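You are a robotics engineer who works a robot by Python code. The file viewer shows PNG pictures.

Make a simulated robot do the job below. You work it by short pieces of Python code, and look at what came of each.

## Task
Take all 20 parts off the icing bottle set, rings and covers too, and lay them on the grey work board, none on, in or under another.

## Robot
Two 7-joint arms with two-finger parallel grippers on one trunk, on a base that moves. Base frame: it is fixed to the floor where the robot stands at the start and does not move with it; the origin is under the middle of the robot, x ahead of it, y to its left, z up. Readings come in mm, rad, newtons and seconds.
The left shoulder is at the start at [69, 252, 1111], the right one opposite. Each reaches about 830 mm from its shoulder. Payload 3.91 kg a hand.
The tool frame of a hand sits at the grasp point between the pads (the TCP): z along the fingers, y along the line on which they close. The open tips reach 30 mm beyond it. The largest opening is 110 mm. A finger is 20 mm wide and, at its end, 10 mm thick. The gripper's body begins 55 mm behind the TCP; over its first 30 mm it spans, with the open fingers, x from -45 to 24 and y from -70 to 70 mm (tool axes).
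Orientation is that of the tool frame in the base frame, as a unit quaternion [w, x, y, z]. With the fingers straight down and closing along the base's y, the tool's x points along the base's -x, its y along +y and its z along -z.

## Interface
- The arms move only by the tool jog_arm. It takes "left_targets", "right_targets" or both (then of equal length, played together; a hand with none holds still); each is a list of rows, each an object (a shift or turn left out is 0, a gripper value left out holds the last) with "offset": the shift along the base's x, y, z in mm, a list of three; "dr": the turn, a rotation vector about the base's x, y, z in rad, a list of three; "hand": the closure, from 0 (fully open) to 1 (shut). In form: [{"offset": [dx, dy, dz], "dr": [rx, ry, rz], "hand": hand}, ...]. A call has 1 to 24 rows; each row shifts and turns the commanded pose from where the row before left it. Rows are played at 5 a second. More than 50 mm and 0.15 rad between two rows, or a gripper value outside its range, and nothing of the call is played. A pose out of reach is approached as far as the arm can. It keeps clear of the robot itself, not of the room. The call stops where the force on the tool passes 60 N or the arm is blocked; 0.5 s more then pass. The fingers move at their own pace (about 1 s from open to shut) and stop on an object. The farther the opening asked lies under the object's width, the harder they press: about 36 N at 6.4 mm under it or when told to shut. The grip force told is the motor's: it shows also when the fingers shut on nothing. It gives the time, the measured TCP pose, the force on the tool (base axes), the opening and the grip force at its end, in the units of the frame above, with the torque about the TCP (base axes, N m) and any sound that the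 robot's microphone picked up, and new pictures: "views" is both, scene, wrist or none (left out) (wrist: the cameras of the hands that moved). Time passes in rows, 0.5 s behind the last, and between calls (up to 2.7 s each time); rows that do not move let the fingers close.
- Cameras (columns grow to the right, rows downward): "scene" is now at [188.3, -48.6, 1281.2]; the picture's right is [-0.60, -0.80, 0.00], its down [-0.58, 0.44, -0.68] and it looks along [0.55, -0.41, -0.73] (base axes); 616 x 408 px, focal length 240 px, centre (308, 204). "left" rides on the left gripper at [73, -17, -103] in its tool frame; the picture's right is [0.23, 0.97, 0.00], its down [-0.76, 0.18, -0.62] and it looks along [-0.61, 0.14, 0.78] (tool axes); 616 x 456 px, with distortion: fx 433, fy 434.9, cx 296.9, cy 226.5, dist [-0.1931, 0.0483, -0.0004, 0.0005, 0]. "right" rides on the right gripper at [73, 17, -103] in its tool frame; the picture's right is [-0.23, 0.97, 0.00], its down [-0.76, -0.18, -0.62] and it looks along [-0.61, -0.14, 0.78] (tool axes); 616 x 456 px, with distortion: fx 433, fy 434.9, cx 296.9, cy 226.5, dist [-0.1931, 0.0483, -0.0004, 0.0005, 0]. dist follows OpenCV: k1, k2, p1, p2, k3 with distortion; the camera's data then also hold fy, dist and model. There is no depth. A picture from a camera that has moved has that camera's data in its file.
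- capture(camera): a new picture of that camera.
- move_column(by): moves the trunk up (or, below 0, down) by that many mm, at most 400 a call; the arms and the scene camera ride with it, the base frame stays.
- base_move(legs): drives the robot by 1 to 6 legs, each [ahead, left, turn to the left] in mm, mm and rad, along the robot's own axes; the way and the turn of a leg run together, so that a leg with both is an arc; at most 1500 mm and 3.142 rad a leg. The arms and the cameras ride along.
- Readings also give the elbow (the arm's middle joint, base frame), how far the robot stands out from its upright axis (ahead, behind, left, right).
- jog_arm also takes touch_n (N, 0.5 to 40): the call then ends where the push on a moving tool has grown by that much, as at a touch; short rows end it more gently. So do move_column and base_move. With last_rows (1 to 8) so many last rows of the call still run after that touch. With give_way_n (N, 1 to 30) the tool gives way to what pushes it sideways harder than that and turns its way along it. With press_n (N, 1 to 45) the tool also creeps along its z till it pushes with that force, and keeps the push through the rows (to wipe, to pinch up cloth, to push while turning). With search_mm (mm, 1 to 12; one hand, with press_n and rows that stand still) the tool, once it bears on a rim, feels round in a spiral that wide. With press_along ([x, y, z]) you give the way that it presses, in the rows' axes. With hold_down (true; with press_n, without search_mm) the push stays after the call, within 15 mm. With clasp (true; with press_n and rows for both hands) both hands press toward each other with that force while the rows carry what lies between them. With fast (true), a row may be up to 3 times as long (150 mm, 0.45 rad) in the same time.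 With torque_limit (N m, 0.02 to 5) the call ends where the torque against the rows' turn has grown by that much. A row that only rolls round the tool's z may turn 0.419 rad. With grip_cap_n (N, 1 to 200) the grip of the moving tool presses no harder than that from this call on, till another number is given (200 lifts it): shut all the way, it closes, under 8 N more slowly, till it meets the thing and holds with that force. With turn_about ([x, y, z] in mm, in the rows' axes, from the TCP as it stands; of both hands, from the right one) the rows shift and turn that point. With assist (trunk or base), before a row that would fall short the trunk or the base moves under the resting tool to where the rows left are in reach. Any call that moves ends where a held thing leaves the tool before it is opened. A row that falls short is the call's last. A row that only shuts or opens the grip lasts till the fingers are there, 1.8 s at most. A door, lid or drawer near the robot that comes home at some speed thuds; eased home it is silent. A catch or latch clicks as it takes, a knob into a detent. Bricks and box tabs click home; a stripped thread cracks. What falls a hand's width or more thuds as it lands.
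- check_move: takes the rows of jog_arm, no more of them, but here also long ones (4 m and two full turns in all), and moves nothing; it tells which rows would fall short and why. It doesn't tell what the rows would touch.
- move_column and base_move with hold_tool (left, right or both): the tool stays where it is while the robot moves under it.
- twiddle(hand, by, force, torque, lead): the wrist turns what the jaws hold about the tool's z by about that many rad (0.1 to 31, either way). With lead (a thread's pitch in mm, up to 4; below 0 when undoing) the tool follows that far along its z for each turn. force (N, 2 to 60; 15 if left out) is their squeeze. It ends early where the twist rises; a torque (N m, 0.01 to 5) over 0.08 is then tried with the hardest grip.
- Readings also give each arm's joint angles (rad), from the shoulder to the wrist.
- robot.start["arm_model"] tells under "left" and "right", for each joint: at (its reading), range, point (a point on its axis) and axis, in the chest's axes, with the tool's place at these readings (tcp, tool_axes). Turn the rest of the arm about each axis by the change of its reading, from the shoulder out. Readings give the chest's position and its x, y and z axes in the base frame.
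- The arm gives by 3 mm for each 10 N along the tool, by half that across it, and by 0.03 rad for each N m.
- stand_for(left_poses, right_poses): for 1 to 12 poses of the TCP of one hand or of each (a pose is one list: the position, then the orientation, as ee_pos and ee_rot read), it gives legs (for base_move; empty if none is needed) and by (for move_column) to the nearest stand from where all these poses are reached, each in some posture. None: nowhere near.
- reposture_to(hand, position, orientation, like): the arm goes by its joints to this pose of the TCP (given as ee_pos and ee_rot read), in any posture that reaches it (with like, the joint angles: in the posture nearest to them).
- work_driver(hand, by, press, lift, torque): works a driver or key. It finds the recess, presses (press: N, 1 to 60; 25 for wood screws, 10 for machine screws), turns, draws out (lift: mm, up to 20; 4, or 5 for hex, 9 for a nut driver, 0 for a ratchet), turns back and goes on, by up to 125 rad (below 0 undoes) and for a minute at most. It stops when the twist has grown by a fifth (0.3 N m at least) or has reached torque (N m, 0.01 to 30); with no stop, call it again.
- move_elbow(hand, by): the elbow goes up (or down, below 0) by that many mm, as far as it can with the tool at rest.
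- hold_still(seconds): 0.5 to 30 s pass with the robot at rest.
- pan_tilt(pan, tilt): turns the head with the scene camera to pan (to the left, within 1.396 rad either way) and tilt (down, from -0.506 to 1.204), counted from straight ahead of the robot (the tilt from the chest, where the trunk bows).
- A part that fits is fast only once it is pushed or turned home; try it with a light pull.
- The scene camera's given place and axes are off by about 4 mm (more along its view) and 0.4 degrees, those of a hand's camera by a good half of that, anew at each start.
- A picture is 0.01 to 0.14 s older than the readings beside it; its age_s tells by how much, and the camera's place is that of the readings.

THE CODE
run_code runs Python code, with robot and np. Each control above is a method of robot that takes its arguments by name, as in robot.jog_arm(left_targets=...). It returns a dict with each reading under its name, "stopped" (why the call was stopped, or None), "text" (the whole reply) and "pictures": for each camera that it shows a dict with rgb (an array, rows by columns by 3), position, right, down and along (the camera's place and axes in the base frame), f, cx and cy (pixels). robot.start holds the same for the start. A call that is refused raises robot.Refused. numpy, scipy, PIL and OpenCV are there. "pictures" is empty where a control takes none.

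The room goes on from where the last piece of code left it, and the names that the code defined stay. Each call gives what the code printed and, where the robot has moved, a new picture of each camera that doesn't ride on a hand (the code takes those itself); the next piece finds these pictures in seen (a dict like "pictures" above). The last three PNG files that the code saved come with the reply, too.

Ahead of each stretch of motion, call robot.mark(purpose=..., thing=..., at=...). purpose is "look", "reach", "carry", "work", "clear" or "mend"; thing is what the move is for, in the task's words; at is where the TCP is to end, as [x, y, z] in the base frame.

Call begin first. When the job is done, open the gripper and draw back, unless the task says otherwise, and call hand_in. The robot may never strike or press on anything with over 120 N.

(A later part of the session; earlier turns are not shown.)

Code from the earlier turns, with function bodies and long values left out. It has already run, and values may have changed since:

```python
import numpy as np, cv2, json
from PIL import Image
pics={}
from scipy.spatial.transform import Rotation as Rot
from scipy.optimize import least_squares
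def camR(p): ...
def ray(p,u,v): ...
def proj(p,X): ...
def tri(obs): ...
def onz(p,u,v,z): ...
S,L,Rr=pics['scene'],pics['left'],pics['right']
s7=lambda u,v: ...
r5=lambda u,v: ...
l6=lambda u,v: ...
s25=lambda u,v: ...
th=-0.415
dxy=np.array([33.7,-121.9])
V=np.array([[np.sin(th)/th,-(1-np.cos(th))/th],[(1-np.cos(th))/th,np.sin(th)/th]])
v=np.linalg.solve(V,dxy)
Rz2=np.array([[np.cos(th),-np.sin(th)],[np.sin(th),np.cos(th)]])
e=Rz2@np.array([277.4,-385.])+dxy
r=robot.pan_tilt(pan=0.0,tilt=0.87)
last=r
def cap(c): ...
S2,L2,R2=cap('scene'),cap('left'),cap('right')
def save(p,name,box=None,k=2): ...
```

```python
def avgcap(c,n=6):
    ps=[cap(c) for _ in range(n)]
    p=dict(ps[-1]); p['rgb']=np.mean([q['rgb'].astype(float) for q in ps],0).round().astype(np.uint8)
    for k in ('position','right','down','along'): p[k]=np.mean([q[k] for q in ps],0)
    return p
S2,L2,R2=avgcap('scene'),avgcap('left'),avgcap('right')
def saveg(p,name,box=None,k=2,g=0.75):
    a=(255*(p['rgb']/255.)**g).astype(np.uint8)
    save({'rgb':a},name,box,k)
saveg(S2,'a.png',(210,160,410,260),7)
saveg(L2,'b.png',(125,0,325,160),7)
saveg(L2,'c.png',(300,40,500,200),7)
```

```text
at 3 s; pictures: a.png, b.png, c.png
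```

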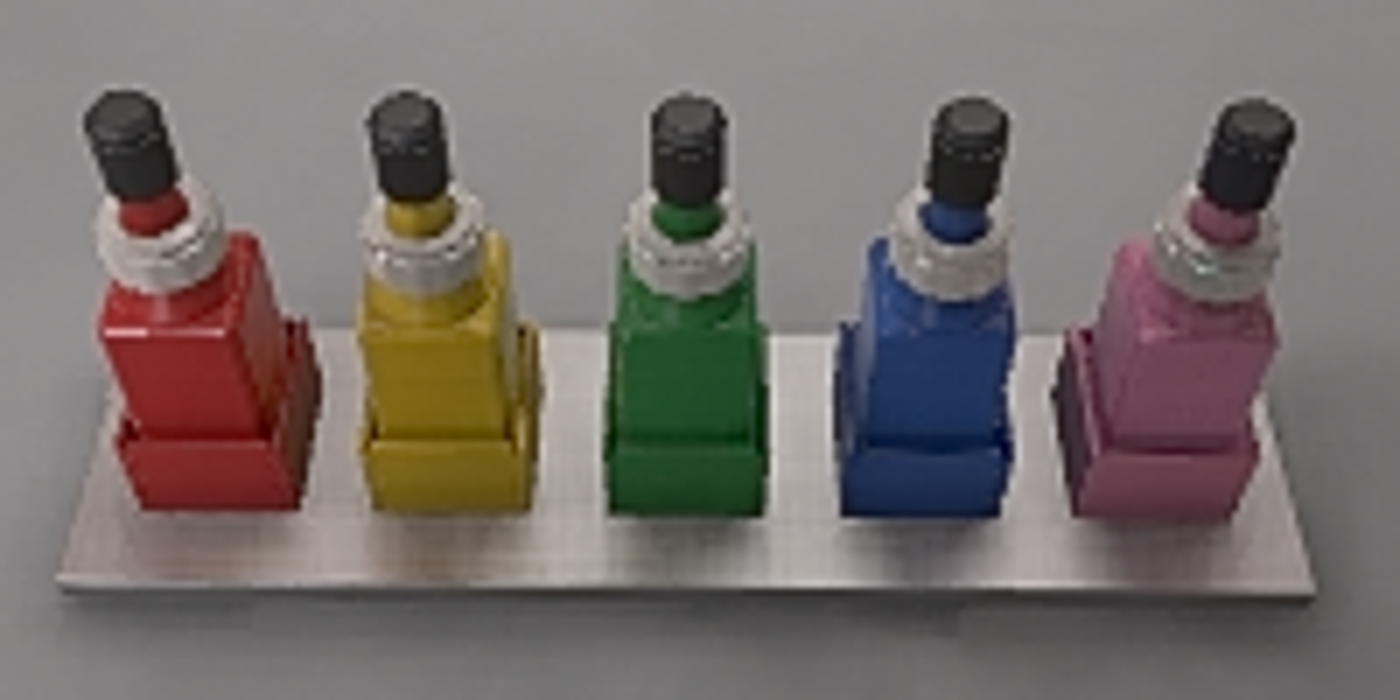

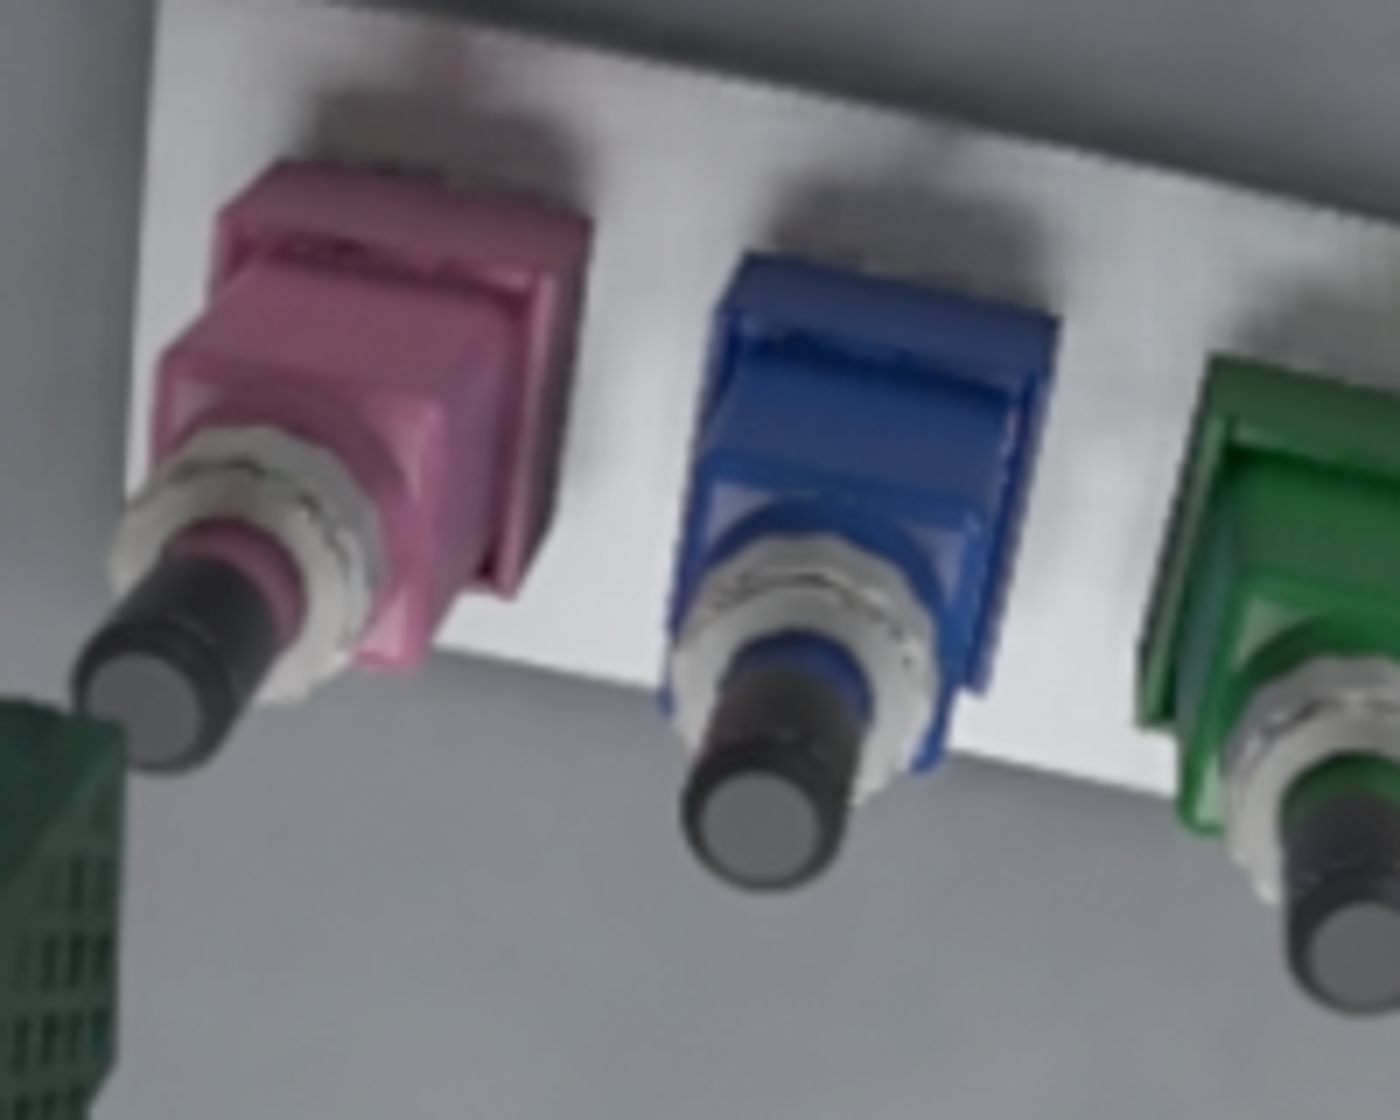

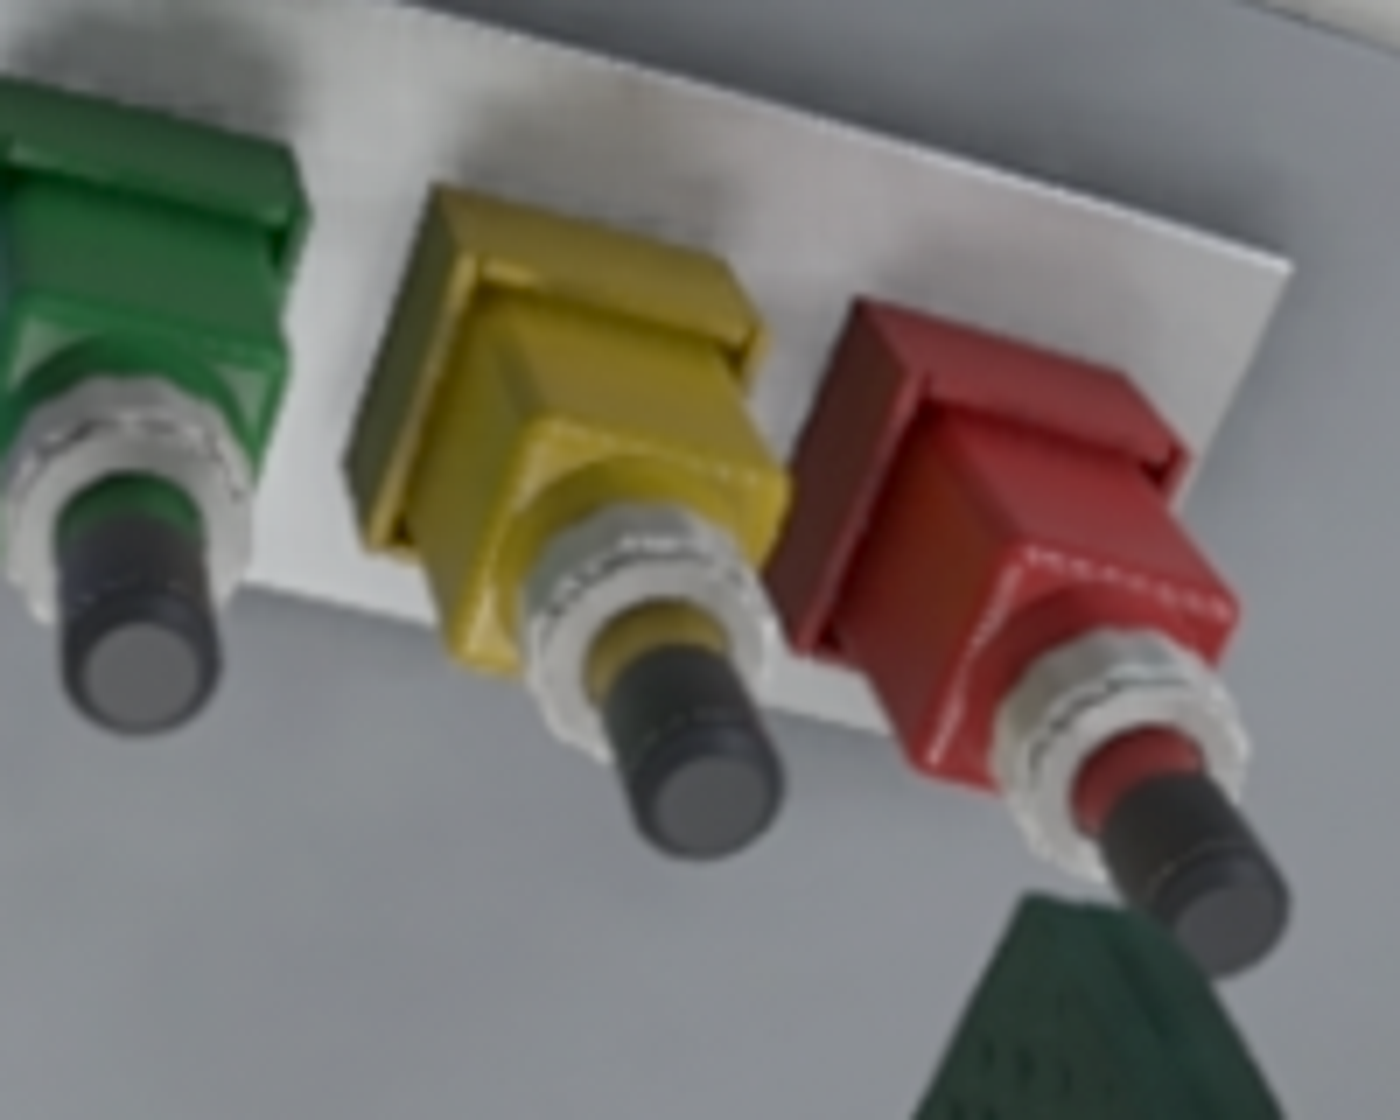

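```python
S['cam']='scene';S2['cam']='scene';L['cam']='left';L2['cam']='left';Rr['cam']='right';R2['cam']='right'
sa=lambda u,v:(S2,210+u/7,160+v/7)
lb=lambda u,v:(L2,125+u/7,v/7)
lc=lambda u,v:(L2,300+u/7,40+v/7)
sb=lambda u,v:(S2,u/2.5,v/2.5)
OBS=[]
def add(key,o,w=1.): OBS.append((key,o[0],o[1],o[2],w))
# index 0 red .. 4 pink
for i,uv in enumerate([(253,272),(500,238),(735,209),(962,180),(1178,151)]): add(('cov',i),s7(*uv),.7)
for i,uv in enumerate([(122,110),(404,112),(688,115),(972,118),(1256,120)]): add(('cov',i),sa(*uv))
for i,uv in zip([4,3,2,1],[(212,660),(587,714),(944,768),(1272,813)]): add(('cov',i),r5(*uv))
add(('cov',1),l6(84,600))
for i,uv in zip([4,3,2],[(143,705),(758,824),(1366,955)]): add(('cov',i),lb(*uv))
for i,uv in zip([1,0],[(709,802),(1228,932)]): add(('cov',i),lc(*uv))
add(('pl',-1,1),sa(57,579));add(('pl',-1,-1),sa(1315,591));add(('pl',-1,1),lc(1294,265))
add(('pl',-1,-1),s7(1252,560));add(('pl',-1,-1),r5(90,60));add(('pl',1,-1),r5(50,420))
add(('pl',-1,1),s7(194,748));add(('pl',-1,1),l6(1160,422));add(('pl',1,1),s7(182,535));add(('pl',1,1),l6(922,808))
for i,(a,b) in enumerate([((142,510),(298,511)),((376,513),(532,514)),((610,515),(766,516)),((843,517),(999,518)),((1076,519),(1232,521))]):
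    add(('so',i,1),sa(*a),.5);add(('so',i,-1),sa(*b),.5)
add(('so',4,-1),lb(279,160));add(('so',4,1),lb(592,216));add(('so',3,-1),lb(748,252));add(('so',3,1),lb(1059,317));add(('so',2,-1),lb(1212,354))
add(('so',1,-1),lc(433,184));add(('so',1,1),lc(720,256));add(('so',0,-1),lc(856,298));add(('so',0,1),lc(1122,370))
add(('so',4,-1),r5(166,174));add(('so',3,-1),r5(470,225));add(('so',2,-1),r5(764,278));add(('so',1,-1),r5(1043,330))
add(('so',1,1),l6(662,256));add(('so',0,1),l6(998,465));add(('so',0,-1),l6(775,327));add(('so',1,-1),l6(435,117))
add(('bd',-1,1),sb(274,650),.6);add(('bd',-1,-1),sb(1268,658),.6);add(('bd',1,1),sb(444,358),.6);add(('bd',1,-1),sb(1101,363),.6)
add(('bd',-1,-1),(R2,306,118),.6);add(('bd',-1,1),s25(358,665),.6);add(('bd',-1,1),(L,362,146),.4);add(('bd',-1,-1),s25(1202,513),.6);add(('bd',-1,-1),(Rr,54,42),.4);add(('bd',1,-1),s25(1017,320),.6);add(('bd',1,1),s25(430,391),.6)
names=['x','y','yaw','pitch','zc','zp','pw','pl','sw','bx','by','byaw','bd','bw','zb']
x0=np.array([493,-324,-.42,70,988,841,48,185,23,610,-375,-.415,200,400,832.]+[0]*18)
def corr(p,c):
    q=dict(p); Rm=camR(p)
    q['position']=p['position']+Rm.T@c[:3]
    Rn=Rot.from_rotvec(c[3:]).as_matrix()@Rm
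    q['right'],q['down'],q['along']=Rn
    return q
def model(x,key):
    P=dict(zip(names,x))
    def T(a,l,z,cx=P['x'],cy=P['y'],yw=P['yaw']): return np.array([cx+a*np.cos(yw)-l*np.sin(yw),cy+a*np.sin(yw)+l*np.cos(yw),z])
    if key[0]=='cov': return T(0,(2-key[1])*P['pitch'],P['zc'])
    if key[0]=='pl': return T(key[1]*P['pw'],key[2]*P['pl'],P['zp'])
    if key[0]=='so': return T(-P['sw'],(2-key[1])*P['pitch']+key[2]*P['sw'],P['zp'])
    if key[0]=='bd': return T(key[1]*P['bd'],key[2]*P['bw'],P['zb'],P['bx'],P['by'],P['byaw'])
ci={'scene':15,'left':21,'right':27}
def res(x):
    o=[]
    for key,p,u,v,w in OBS:
        q=corr(p,x[ci[p['cam']]:ci[p['cam']]+6]); o+=list((proj(q,model(x,key))[0]-[u,v])*w/0.4)
    o+=list(x[15:21]/[2.3,2.3,4,.004,.004,.004])+list(x[21:27]/[1.4,1.4,2.2,.0025,.0025,.0025])+list(x[27:33]/[1.4,1.4,2.2,.0025,.0025,.0025])
    return np.array(o)
sol=least_squares(res,x0,x_scale='jac',loss='soft_l1',f_scale=2)
cov=np.linalg.inv(sol.jac.T@sol.jac); sd=np.sqrt(np.diag(cov))
for n,a,b in zip(names,sol.x,sd): print(n,round(a,4),round(b,4))
for c in ci: print(c,sol.x[ci[c]:ci[c]+3],np.degrees(sol.x[ci[c]+3:ci[c]+6]))
rr=res(sol.x)[:-18].reshape(-1,2); print(np.sqrt((rr**2).mean()))
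for o,e in zip(OBS,rr):
    if np.abs(e).max()>2: print(o[0],o[1]['cam'],e)
```

```text
x 498.8173 1.2203
y -325.1989 0.9103
yaw -0.4163 0.0014
pitch 71.6937 0.1353
zc 984.4413 1.6387
zp 838.4045 1.8073
pw 48.8333 0.251
pl 188.1886 0.3779
sw 23.8599 0.1115
bx 603.0435 2.1195
by -372.1203 1.2495
byaw -0.4165 0.0019
bd 198.1125 1.1801
bw 407.5115 1.1567
zb 825.1289 2.3824
scene [-0.79  3.51 -2.65] [0.07 0.08 0.44]
left [ 1.09 -0.31 -0.94] [-0.1   0.04 -0.06]
right [0.72 2.21 4.13] [ 0.17  0.18 -0.  ]
0.6498428675047253
at 3 s; pictures: none, as the robot has not moved
```

```python
P=dict(zip(names,sol.x)); CC={c:sol.x[ci[c]:ci[c]+6].copy() for c in ci}
YAW=P['yaw']; EA=np.array([np.cos(YAW),np.sin(YAW),0]); EL=np.array([-np.sin(YAW),np.cos(YAW),0]); EZ=np.array([0,0,1.])
O=np.array([P['x'],P['y'],0])
def W(a,l,z): return O+a*EA+l*EL+z*EZ
def T(X): X=np.array(X,float)-O; return np.array([X@EA,X@EL,X[2]])
def cc(p): return corr(p,CC[p['cam']])
def cap(c):
    p=robot.capture(camera=c)['pictures'][c]; p['cam']=c; return p
def onplane_a(o,a):
    p=cc(o[0]); oo,d=ray(p,o[1],o[2]); t=(a-T(oo)[0])/(d@EA); return T(oo+t*d)
def triT(obs): 
    X,e=tri([(cc(p),u,v) for p,u,v in obs]); return T(X),e
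print('yellow bottle top near-left',triT([l6(440,408),lc(788,478),sa(503,328) if False else sa(360,328)]))
print('yellow bottle top near-right',triT([l6(238,292),lc(530,418),sa(501,328),r5(1135,535)]))
print('yellow socket top near-right',triT([l6(350,160),lc(466,255),r5(1078,402)]))
print('board corners',[T(model(sol.x,('bd',a,b))) for a in(-1,1) for b in(-1,1)])
def overlay(p,name,box,k,curves,g=.75):
    q=cc(p); a=(255*(p['rgb']/255.)**g).astype(np.uint8)
    im=Image.fromarray(a).crop(box); im=np.array(im.resize((int(im.width*k),int(im.height*k)),Image.BICUBIC))
    for pts,col in curves:
        uv=(proj(q,np.array(pts))-box[:2])*k
        cv2.polylines(im,[np.round(uv*16).astype(np.int32)],False,col,1,cv2.LINE_AA,4)
    Image.fromarray(im).save(name)
def circ(a,l,z,r): return [W(a+r*np.cos(t),l+r*np.sin(t),z) for t in np.linspace(0,2*np.pi,41)]
def sq(a,l,z,h): return [W(a+s*h,l+t*h,z) for s,t in[(1,1),(1,-1),(-1,-1),(-1,1),(1,1)]]
LS=[(2-i)*P['pitch'] for i in range(5)]
def curves(zr0=934,zr1=946,rr=17,zc0=958,rc=9.5,zb=921,hb=19):
    c=[]
    for l in LS:
        c+=[(circ(0,l,984.4,7),(255,0,255)),(circ(0,l,zc0,rc),(255,128,0)),(circ(0,l,zr1,rr),(0,255,255)),(circ(0,l,zr0,rr),(255,255,0)),(sq(0,l,zb,hb),(255,255,255))]
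    return c
overlay(L2,'a.png',(300,40,500,200),7,curves())
overlay(Rr,'b.png',(300,110,500,270),7,curves())
overlay(S2,'c.png',(210,160,410,260),7,curves())
```

```text
yellow bottle top near-left (array([-18.59,  90.01, 919.79]), [0.8, 1.0, 1.3])
yellow bottle top near-right (array([-17.21,  52.59, 917.74]), [1.1, 0.6, 2.2, 1.4])
yellow socket top near-right (array([-24.57,  47.99, 873.48]), [0.0, 0.4, 0.4])
board corners [array([ -83.87, -408.25,  825.13]), array([-83.76, 406.78, 825.13]), array([ 312.35, -408.3 ,  825.13]), array([312.47, 406.72, 825.13])]
at 3 s; pictures: a.png, b.png, c.png
```

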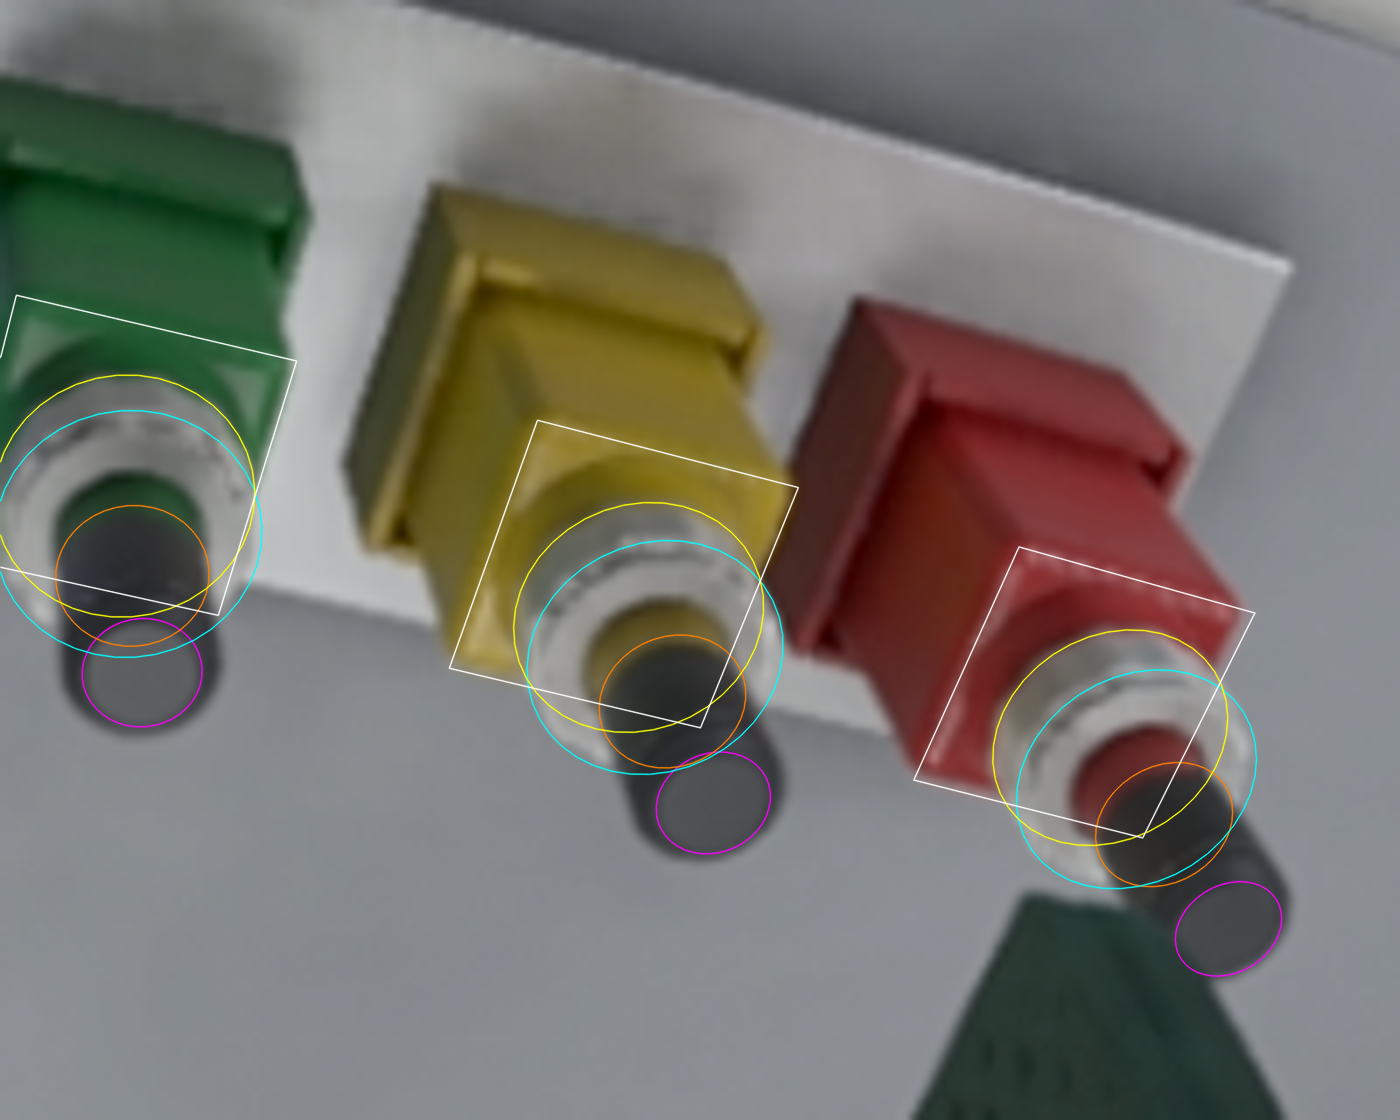

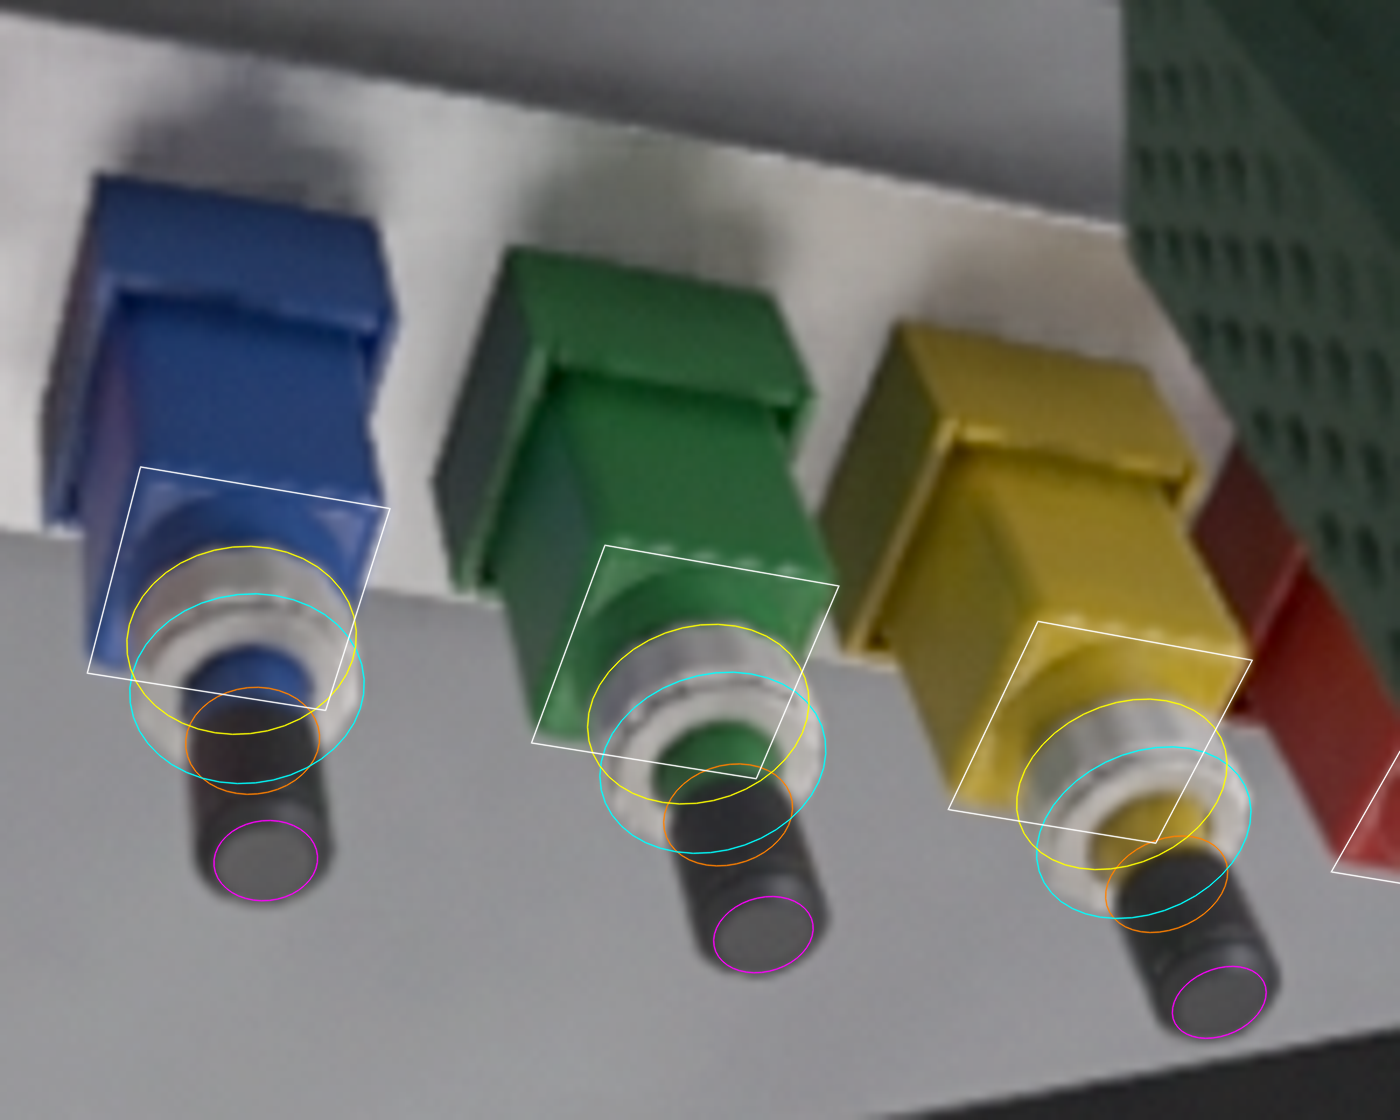

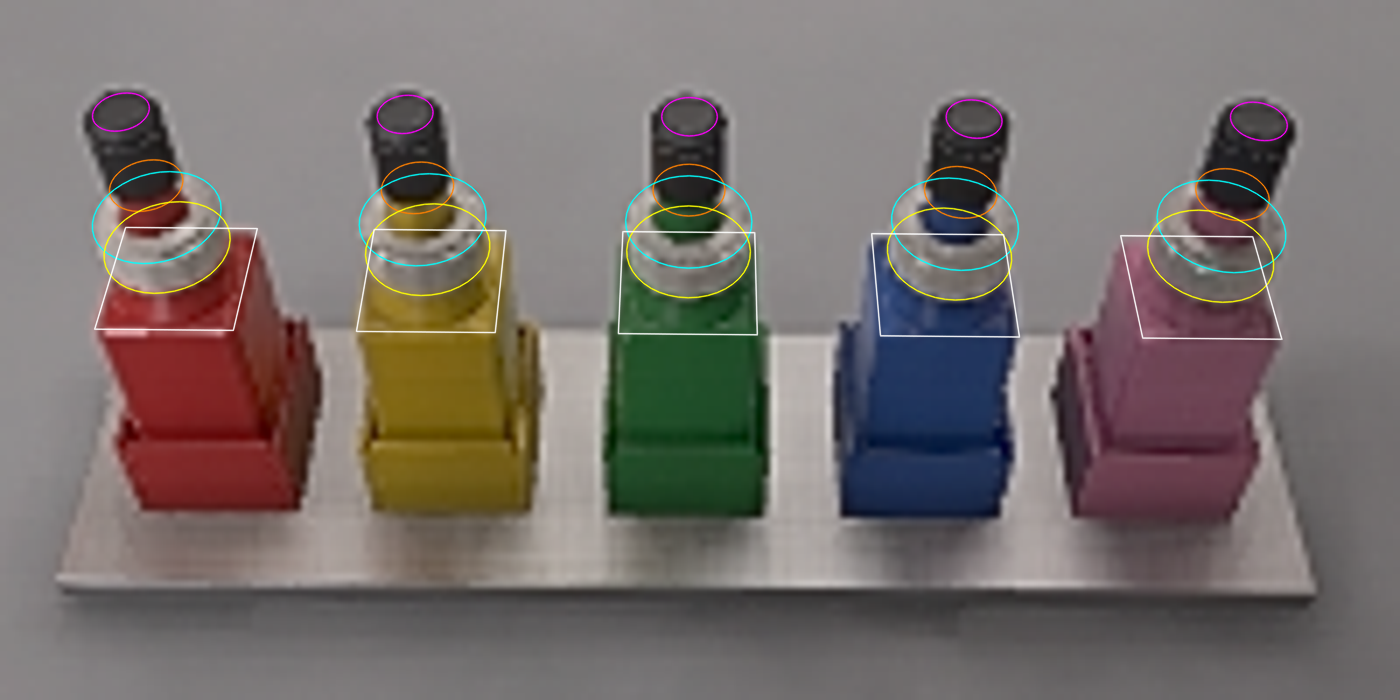

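```python
ST=dict(last)
def qR(q): return Rot.from_quat([q[1],q[2],q[3],q[0]])
def Rq(R): x,y,z,w=R.as_quat(); return [float(w),float(x),float(y),float(z)]
def RT(dyaw=0.): return Rot.from_euler('z',YAW+dyaw)*Rot.from_matrix(np.diag([-1.,1,-1]))
def pos(h): return np.array(ST[h+'_ee_pos'],float)
def rot(h): return qR(ST[h+'_ee_rot'])
def H(w): return float(np.clip(1-w/110.,0,1))
def dense(pts,rad=30):
    pts=[np.array(p,float) for p in pts]; out=[pts[0]]
    for i in range(1,len(pts)-1):
        a,b,c=pts[i-1],pts[i],pts[i+1]; ri=rad[i-1] if np.iterable(rad) else rad
        la,lc_=np.linalg.norm(b-a),np.linalg.norm(c-b)
        ra=min(ri,la*(0.999 if i==1 else .5)); rc=min(ri,lc_*(0.999 if i==len(pts)-2 else .5))
        p0=b+(a-b)/la*ra; p2=b+(c-b)/lc_*rc
        for t in np.linspace(0,1,15): out.append((1-t)**2*p0+2*t*(1-t)*b+t*t*p2)
    out.append(pts[-1]); out=np.array(out)
    s=np.r_[0,np.cumsum(np.linalg.norm(np.diff(out,axis=0),axis=1))]
    return out,s
def plan(spec,vmax=42,nmin=2):
    # spec: {hand: dict(pts=[table coords], R=Rot or None, w=opening or None, wspan=(f0,f1), rad=..)}
    D={};n=nmin
    for h,s in spec.items():
        pts=[pos(h)]+[W(*p) for p in s['pts']]
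        o,ss=dense(pts,s.get('rad',30)); R1=s.get('R',RT())
        rv=(R1*rot(h).inv()).as_rotvec() if R1 is not None else np.zeros(3)
        if 'rv' in s: rv=np.array(s['rv'],float)
        D[h]=(o,ss,rv); f0,f1=s.get('rspan',(0,1))
        n=max(n,int(np.ceil(ss[-1]*1.571/vmax)),int(np.ceil(np.linalg.norm(rv)*1.571/0.145/(f1-f0))))
    u=0.5-0.5*np.cos(np.pi*np.arange(n+1)/n); rows={}
    for h,s in spec.items():
        o,ss,rv=D[h]
        X=np.stack([np.interp(u*ss[-1],ss,o[:,k]) for k in range(3)],1)
        f0,f1=s.get('rspan',(0,1)); ur=np.clip((u-f0)/(f1-f0),0,1)
        rr=[]
        for i in range(n):
            row={'offset':[float(v) for v in X[i+1]-X[i]],'dr':[float(v) for v in rv*(ur[i+1]-ur[i])]}
            if s.get('w') is not None:
                a,b=s.get('wspan',(0,.8)); k=np.clip((u[i+1]-a)/(b-a),0,1)
                w0=s.get('w0',ST[h+'_width'])
                if k>0: row['hand']=H(w0+(s['w']-w0)*k)
            rr.append(row)
        rows[h+'_targets']=rr
    return rows
def show(r=None,hs=('left','right')):
    r=r or ST
    print('t',r['t'],'stopped:',r['stopped'],[ (k,r[k]) for k in r if 'sound' in k or 'heard' in k])
    for h in hs:
        F=np.array(r[h+'_ft_force']);M=np.array(r[h+'_ft_torque'])
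        e=(qR(r[h+'_ee_rot'])*RT().inv()).as_rotvec()
        print(' ',h,'pos',T(r[h+'_ee_pos']),'rot',np.round([e@EA,e@EL,e[2]],3).tolist(),'w',r[h+'_width'],'g',r[h+'_gripper_force'],'F',np.array([F@EA,F@EL,F[2]]),'M',np.array([M@EA,M@EL,M[2]]),'elbow',T(r[h+'_elbow']).round(),'q',np.array(r[h+'_joint angles']))
KNOWN=set(last.keys())
def upd(r):
    global ST
    ST=r
    ex={k:v for k,v in r.items() if k not in KNOWN}
    if ex: print('  extra',ex)
    return r
def jog(**k):
    r=upd(robot.jog_arm(**k)); return r
def mark(purpose,thing,p): robot.mark(purpose=purpose,thing=thing,at=[float(v) for v in W(*p)])
rows=plan({'left':dict(pts=[(0,LS[0],1045)],w=40),'right':dict(pts=[(0,LS[4],1045)],w=40)})
print(len(rows['left_targets'])); print(robot.check_move(**rows)['text'])
def chk(h,plist):
    p0=pos(h);rr=[]
    for p in plist:
        rr.append({'offset':[float(v) for v in W(*p)-p0]});p0=W(*p)
    print(h,robot.check_move(**{h+'_targets':rr})['text'])
chk('left',[(0,143,1045),(0,143,995),(100,270,1030),(120,270,858),(120,350,858),(-20,350,858),(-20,270,858),(110,143,920),(110,72,920),(110,0,920),(110,0,1000),(140,250,1040)])
chk('right',[(0,-143,1045),(0,-143,995),(100,-270,1030),(120,-270,858),(120,-350,858),(-20,-350,858),(-20,-270,858),(110,-143,920),(110,-72,920),(110,0,920),(110,0,1000),(140,-250,1040)])
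show()
```

```text
14
right hand would fall short: row 14 (row 14: joint 2 at its end (1 is at the shoulder); short by 4.0 mm and 0.0 rad; another posture of the arm reaches the last pose; with assist the robot looks for a place from which the rows are in reach)
left every row is in reach
right right hand would fall short: row 1, 8, 9, 10, 11, 12 (row 1: joint 2 at its end (1 is at the shoulder); short by 5.0 mm and 0.0 rad; another posture of the arm reaches the last pose; with assist the robot looks for a place from which the rows are in reach)
t 3.4 stopped: None []
  left pos [ -76.95  -38.18 1199.7 ] rot [0.0, -0.002, 0.004] w 110.1 g 0.1 F [ 0.22 -0.01 -0.8 ] M [ 0.   -0.01 -0.02] elbow [-138.  232. 1247.] q [ 2.48  0.02 -1.2   1.33 -1.24  2.01 -1.68]
  right pos [-230.48 -385.32 1198.  ] rot [0.0, -0.002, 0.002] w 110.1 g 0.1 F [-0.96 -0.31 -0.5 ] M [-0.01  0.05  0.  ] elbow [-467. -544. 1275.] q [ 0.87  2.05  0.34  2.1   2.37 -1.88  0.65]
at 3 s; pictures: scene
```

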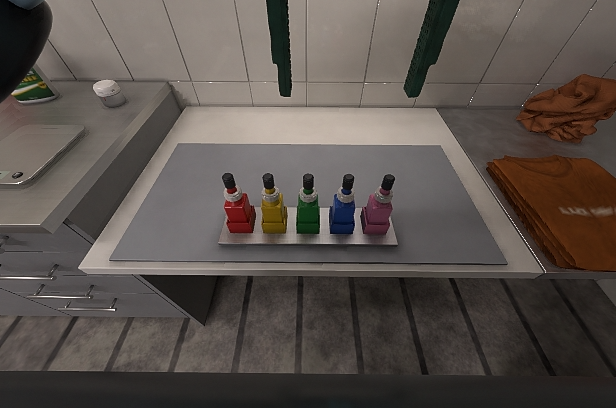

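```python
AM=robot.start['arm_model']
def chest():
    return np.array(ST['chest position'],float),np.array(ST['chest axes'],float).T
def fk(h,q,full=False):
    m=AM[h]; R=np.eye(3); t=np.zeros(3); pts=[];axs=[]
    for i in range(7):
        ax=np.array(m['axis'][i]); ax=ax/np.linalg.norm(ax); p=np.array(m['point'][i])
        pts.append(R@p+t); axs.append(R@ax)
        Ri=Rot.from_rotvec(ax*(q[i]-m['at'][i])).as_matrix()
        t=t+R@(p-Ri@p); R=R@Ri
    c,C=chest()
    X=c+C@(R@np.array(m['tcp'])+t); Rm=C@R@np.array(m['tool_axes']).T
    if full: return X,Rm,[c+C@p for p in pts],[C@a for a in axs]
    return X,Rm
for h in('left','right'):
    X,Rm,pts,_=fk(h,ST[h+'_joint angles'],True); print(X-pos(h),(Rot.from_matrix(Rm)*rot(h).inv()).as_rotvec(),pts[3],ST[h+'_elbow'],T(pts[1]))
def ik(h,X,R,q0,wq=0.5):
    lo,hi=np.array(AM[h]['range']).T
    def f(q):
        x,Rm=fk(h,q); return np.r_[x-X,200*(Rot.from_matrix(Rm)*R.inv()).as_rotvec(),wq*(q-q0)]
    s=least_squares(f,np.clip(q0,lo+1e-3,hi-1e-3),bounds=(lo,hi)); return s.x,np.linalg.norm(s.fun[:6])
rng=np.random.default_rng(0)
lo,hi=np.array(AM['right']['range']).T
sols=[]
for k in range(60):
    q,e=ik('right',W(0,-143,1080),RT(),rng.uniform(lo,hi),0.05)
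    if e<1: sols.append(q)
sols.sort(key=lambda q:(np.sign(q[5]),q[1]))
for q in sols: print(q,T(fk('right',q,True)[2][3]).round(),round(np.minimum(q-lo,hi-q).min(),2))
print(ST['right_joint angles'])
```

```text
[-0.68 -1.27  0.14] [0. 0. 0.] [ 466.1   -60.39 1250.08] [466.4, -57.0, 1247.4] [-439.73  249.57 1110.11]
[ 0.75 -1.34 -0.46] [-0.  0.  0.] [-149.83 -633.82 1272.98] [-148.1, -634.4, 1274.9] [-438.07 -254.43 1110.11]
[ 2.8   0.46 -2.09  1.65  2.2  -1.41  0.96] [-196. -380. 1303.] 0.17
[ 2.13  0.5  -1.15  1.65  1.66 -2.01  1.18] [-133. -388. 1138.] 0.0
[ 2.13  0.5  -1.15  1.65  1.66 -2.01  1.18] [-133. -388. 1138.] 0.0
[ 2.13  0.5  -1.15  1.65  1.66 -2.01  1.18] [-133. -388. 1138.] 0.0
[ 2.13  0.5  -1.15  1.65  1.66 -2.01  1.18] [-133. -388. 1138.] 0.0
[ 2.13  0.5  -1.15  1.65  1.66 -2.01  1.18] [-133. -388. 1138.] 0.0
[ 2.21  0.52 -1.27  1.65  1.72 -1.92  1.17] [-139. -395. 1159.] 0.08
[ 2.35  0.55 -1.46  1.65  1.83 -1.8   1.14] [-150. -402. 1194.] 0.21
[ 2.48  0.55 -1.64  1.65  1.92 -1.69  1.11] [-161. -402. 1225.] 0.32
[ 2.46  0.55 -1.62  1.65  1.91 -1.7   1.11] [-160. -403. 1221.] 0.31
[ 2.95  0.36 -2.33  1.65 -0.75  1.26 -2.31] [-217. -350. 1342.] 0.02
[ 2.13  0.5  -1.15  1.65 -1.49  2.01 -1.96] [-133. -388. 1138.] 0.0
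[ 2.13  0.5  -1.15  1.65 -1.49  2.01 -1.96] [-133. -388. 1138.] 0.0
[ 2.26  0.54 -1.35  1.65 -1.38  1.87 -1.98] [-143. -399. 1173.] 0.13
[ 2.53  0.55 -1.71  1.65 -1.18  1.64 -2.05] [-166. -401. 1238.] 0.37
[ 2.41  0.55 -1.55  1.65 -1.27  1.74 -2.02] [-156. -403. 1210.] 0.27
[ 2.44  0.55 -1.59  1.65 -1.25  1.72 -2.02] [-158. -403. 1215.] 0.29
[0.867, 2.054, 0.339, 2.1, 2.368, -1.881, 0.654]
at 3 s; pictures: none, as the robot has not moved
```

```python
q0=np.array(ST['right_joint angles'])
qg,e=ik('right',W(0,-143.4,1075),RT(),np.array([2.53,0.55,-1.71,1.65,1.95,-1.65,1.1]),0.5);print(qg,e)
for s in np.linspace(0,1,11):
    X,Rm,pts,_=fk('right',q0+(qg-q0)*s,True); print(round(s,1),T(X).round(),'z-axis',np.array([Rm[:,2]@EA,Rm[:,2]@EL,Rm[2,2]]),'elbow',T(pts[3]).round())
for h,sg,qs in(('right',-1,qg),('left',1,np.array([2.53,0.55,-1.71,1.65,-1.2,1.65,-2.0]))):
    lo,hi=np.array(AM[h]['range']).T
    for p in [(0,143,995),(0,0,995),(0,0,920),(120,270,858),(120,350,858),(-30,350,858),(-30,270,858),(110,143,920),(110,0,920),(110,0,1000),(150,250,1040),(150,200,858),(170,300,858)]:
        q,e=ik(h,W(p[0],sg*p[1],p[2]),RT(),qs,0.5); print(h,p,q,round(e,1),T(fk(h,q,True)[2][3]).round())
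```

```text
[ 2.52  0.55 -1.71  1.65  1.95 -1.64  1.09] 2.3361821786466088e-05
0.0 [-229. -386. 1198.] z-axis [ 0. -0. -1.] elbow [-468. -545. 1273.]
0.1 [-214. -411. 1176.] z-axis [ 0.04  0.18 -0.98] elbow [-468. -568. 1222.]
0.2 [-192. -420. 1150.] z-axis [ 0.06  0.33 -0.94] elbow [-451. -582. 1174.]
0.3 [-162. -413. 1124.] z-axis [ 0.05  0.45 -0.89] elbow [-420. -587. 1134.]
0.4 [-128. -389. 1103.] z-axis [ 0.02  0.53 -0.85] elbow [-378. -583. 1105.]
0.5 [ -94. -351. 1088.] z-axis [-0.04  0.56 -0.83] elbow [-330. -570. 1092.]
0.6 [ -65. -303. 1080.] z-axis [-0.09  0.54 -0.84] elbow [-280. -548. 1094.]
0.7 [ -43. -252. 1076.] z-axis [-0.13  0.47 -0.87] elbow [-235. -520. 1113.]
0.8 [ -27. -205. 1073.] z-axis [-0.13  0.35 -0.93] elbow [-199. -485. 1145.]
0.9 [ -14. -167. 1072.] z-axis [-0.09  0.19 -0.98] elbow [-175. -445. 1186.]
1.0 [  -0. -143. 1075.] z-axis [-0.  0. -1.] elbow [-165. -402. 1234.]
right (0, 143, 995) [ 2.4   0.57 -1.78  1.74  1.84 -1.5   1.14] 0.0 [-156. -409. 1199.]
right (0, 0, 995) [ 2.38  0.18 -1.75  1.49  1.88 -1.48  1.27] 0.0 [-119. -284. 1204.]
right (0, 0, 920) [ 2.26  0.18 -1.81  1.51  1.77 -1.38  1.3 ] 0.0 [-110. -284. 1164.]
right (120, 270, 858) [ 2.13  0.58 -1.89  1.2   1.72 -1.33  0.6 ] 0.0 [-144. -413. 1118.]
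right (120, 350, 858) [ 2.13  0.7  -1.89  1.15  1.73 -1.33  0.43] 0.0 [-165. -447. 1116.]
right (-30, 350, 858) [ 2.24  1.1  -1.97  1.89  1.56 -1.31  0.78] 0.0 [-262. -538. 1128.]
right (-30, 270, 858) [ 2.22  0.92 -1.95  1.93  1.56 -1.3   1.  ] 0.0 [-215. -502. 1132.]
right (110, 143, 920) [ 2.22  0.37 -1.83  1.22  1.77 -1.42  0.82] 0.0 [-119. -346. 1149.]
right (110, 0, 920) [ 2.19 -0.02 -1.82  0.88  1.81 -1.45  0.88] 0.0 [-107. -217. 1139.]
right (110, 0, 1000) [ 2.3  -0.04 -1.77  0.83  1.87 -1.58  0.85] 0.0 [-114. -212. 1179.]
right (150, 250, 1040) [ 2.37  0.43 -1.79  0.92  1.84 -1.66  0.48] 0.0 [-134. -365. 1195.]
right (150, 200, 858) [ 2.1   0.36 -1.86  0.97  1.75 -1.35  0.59] 0.0 [-116. -344. 1110.]
right (170, 300, 858) [ 2.08  0.45 -1.86  0.8   1.77 -1.37  0.33] 0.0 [-125. -372. 1103.]
left (0, 143, 995) [ 2.4   0.58 -1.77  1.74 -1.31  1.5  -2.02] 0.0 [-159.  408. 1198.]
left (0, 0, 995) [ 2.37  0.19 -1.74  1.49 -1.27  1.48 -1.88] 0.0 [-120.  284. 1202.]
left (0, 0, 920) [ 2.26  0.18 -1.81  1.52 -1.38  1.38 -1.85] 0.0 [-111.  283. 1163.]
left (120, 270, 858) [ 2.13  0.58 -1.88  1.19 -1.42  1.33 -2.56] 0.0 [-147.  410. 1117.]
left (120, 350, 858) [ 2.13  0.7  -1.89  1.14 -1.41  1.33 -2.73] 0.0 [-167.  442. 1115.]
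left (-30, 350, 858) [ 2.25  1.1  -1.97  1.88 -1.57  1.31 -2.38] 0.0 [-265.  534. 1128.]
left (-30, 270, 858) [ 2.22  0.92 -1.95  1.93 -1.58  1.29 -2.16] 0.0 [-219.  499. 1132.]
left (110, 143, 920) [ 2.22  0.37 -1.83  1.21 -1.37  1.43 -2.33] 0.0 [-121.  344. 1148.]
left (110, 0, 920) [ 2.18 -0.02 -1.81  0.89 -1.33  1.45 -2.27] 0.0 [-109.  216. 1139.]
left (110, 0, 1000) [ 2.3  -0.03 -1.76  0.84 -1.27  1.58 -2.29] 0.0 [-115.  211. 1179.]
left (150, 250, 1040) [ 2.37  0.42 -1.78  0.91 -1.31  1.66 -2.68] 0.0 [-136.  361. 1194.]
left (150, 200, 858) [ 2.1   0.36 -1.86  0.96 -1.39  1.35 -2.56] 0.0 [-118.  340. 1109.]
left (170, 300, 858) [ 2.08  0.44 -1.85  0.78 -1.37  1.38 -2.83] 0.0 [-127.  366. 1102.]
at 3 s; pictures: none, as the robot has not moved
```

```python
mark('reach','cover of the red bottle',(0,LS[0],1060))
jog(**plan({'left':dict(pts=[(0,LS[0],1060)],w=40)}))
mark('reach','cover of the pink bottle',(0,LS[4],1070))
upd(robot.reposture_to(hand='right',position=[float(v) for v in W(0,LS[4],1070)],orientation=Rq(RT()),like=[float(v) for v in qg]))
show()
L3,R3,S3=avgcap('left',3),avgcap('right',3),avgcap('scene',3)
overlay(L3,'a.png',(0,0,616,456),2,curves()); overlay(R3,'b.png',(0,0,616,456),2,curves())
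```

```text
extra {"left joints allow a turn about the tool's z of": [1.047, -5.236]}
t 12.0 stopped: None []
  left pos [  -0.16  142.51 1060.2 ] rot [0.002, 0.002, 0.005] w 40.9 g 0.1 F [-0.54 -0.02  0.1 ] M [ 0.03  0.01 -0.01] elbow [-159.  404. 1205.] q [ 2.38  0.56 -1.58  1.67 -1.29  1.7  -2.01]
  right pos [   0.42 -143.92 1069.7 ] rot [-0.002, 0.002, -0.005] w 110.1 g 0.1 F [ 0.79 -1.29 -0.2 ] M [ 0.02 -0.    0.  ] elbow [-160. -402. 1219.] q [ 2.45  0.56 -1.64  1.66  1.9  -1.67  1.11]
at 12 s; pictures: scene, a.png, b.png
```

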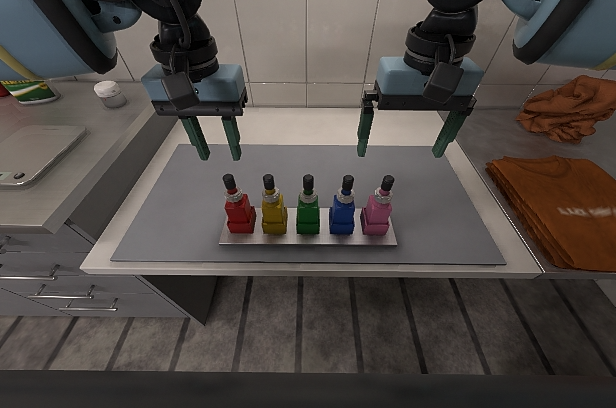

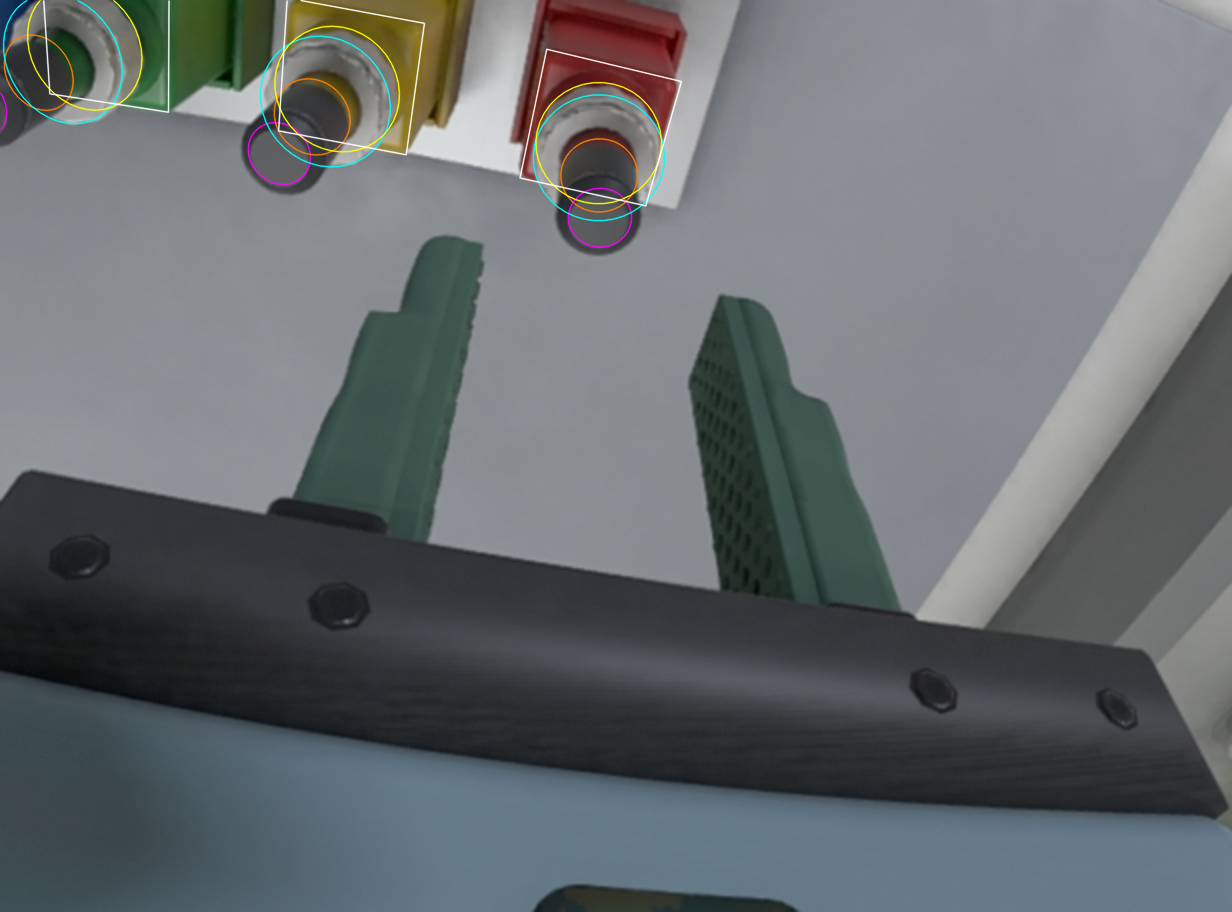

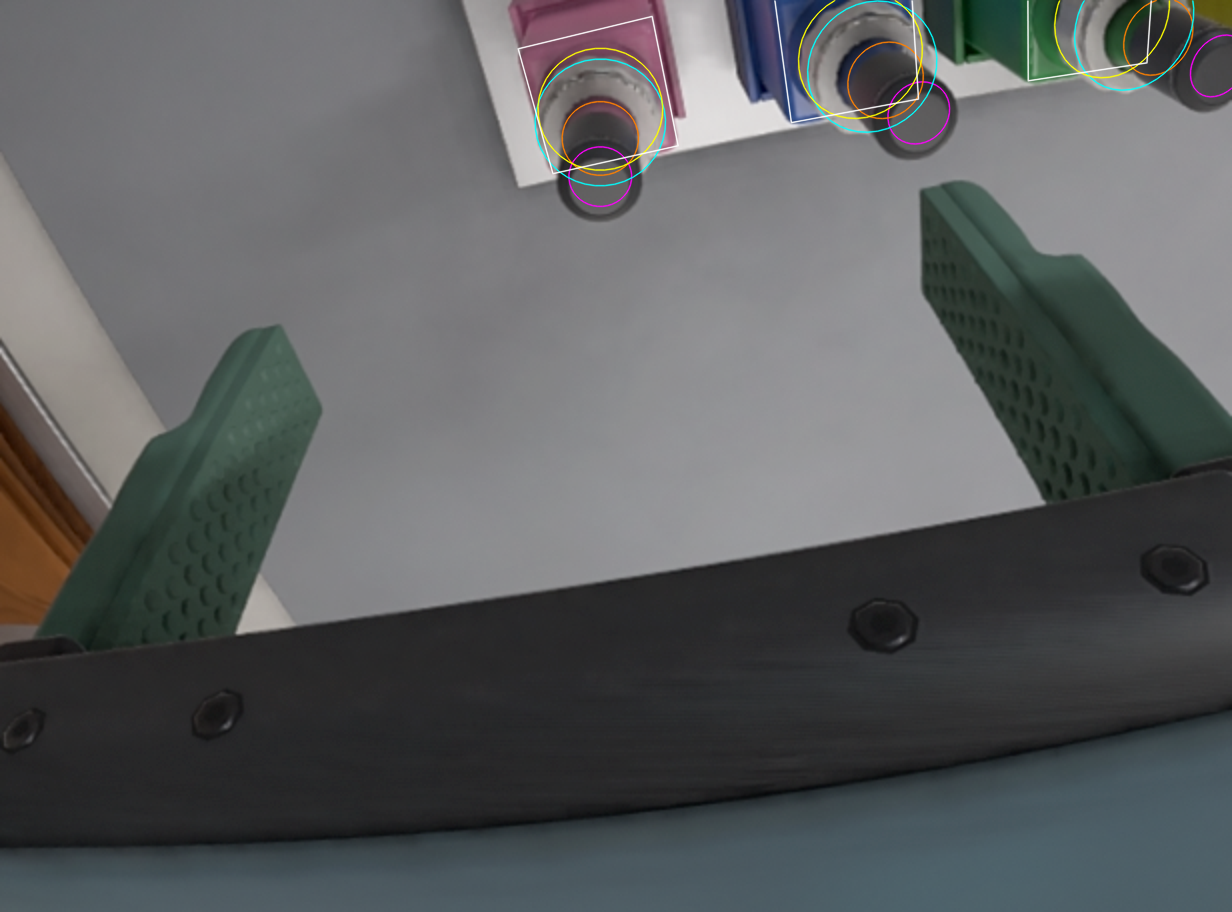

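```python
def toolpt(h,v,st=None):
    st=st or ST
    return np.array(st[h+'_ee_pos'])+qR(st[h+'_ee_rot']).apply(v)
ST3=dict(ST)
for h,p in(('left',L3),('right',R3)):
    w=ST[h+'_width']
    for sx in(1,-1):
        for sy in(1,-1):
            X=toolpt(h,[10*sx,w/2*sy,30]); print(h,sx,sy,2*proj(cc(p),X)[0],2*proj(p,X)[0])
overlay(L3,'a.png',(110,20,350,140),6,[]); overlay(R3,'b.png',(250,10,490,130),6,[])
```

```text
left 1 1 [723.94 293.07] [730.53 289.04]
left 1 -1 [492.35 244.15] [497.8  239.29]
left -1 1 [691.03 385.74] [696.87 382.33]
left -1 -1 [474.7  343.46] [479.49 339.42]
right 1 1 [916.81 179.36] [909.64 202.74]
right 1 -1 [280.8  314.72] [289.58 332.63]
right -1 1 [919.69 287.47] [912.47 306.74]
right -1 -1 [325.22 404.42] [332.45 419.41]
at 12 s; pictures: a.png, b.png
```

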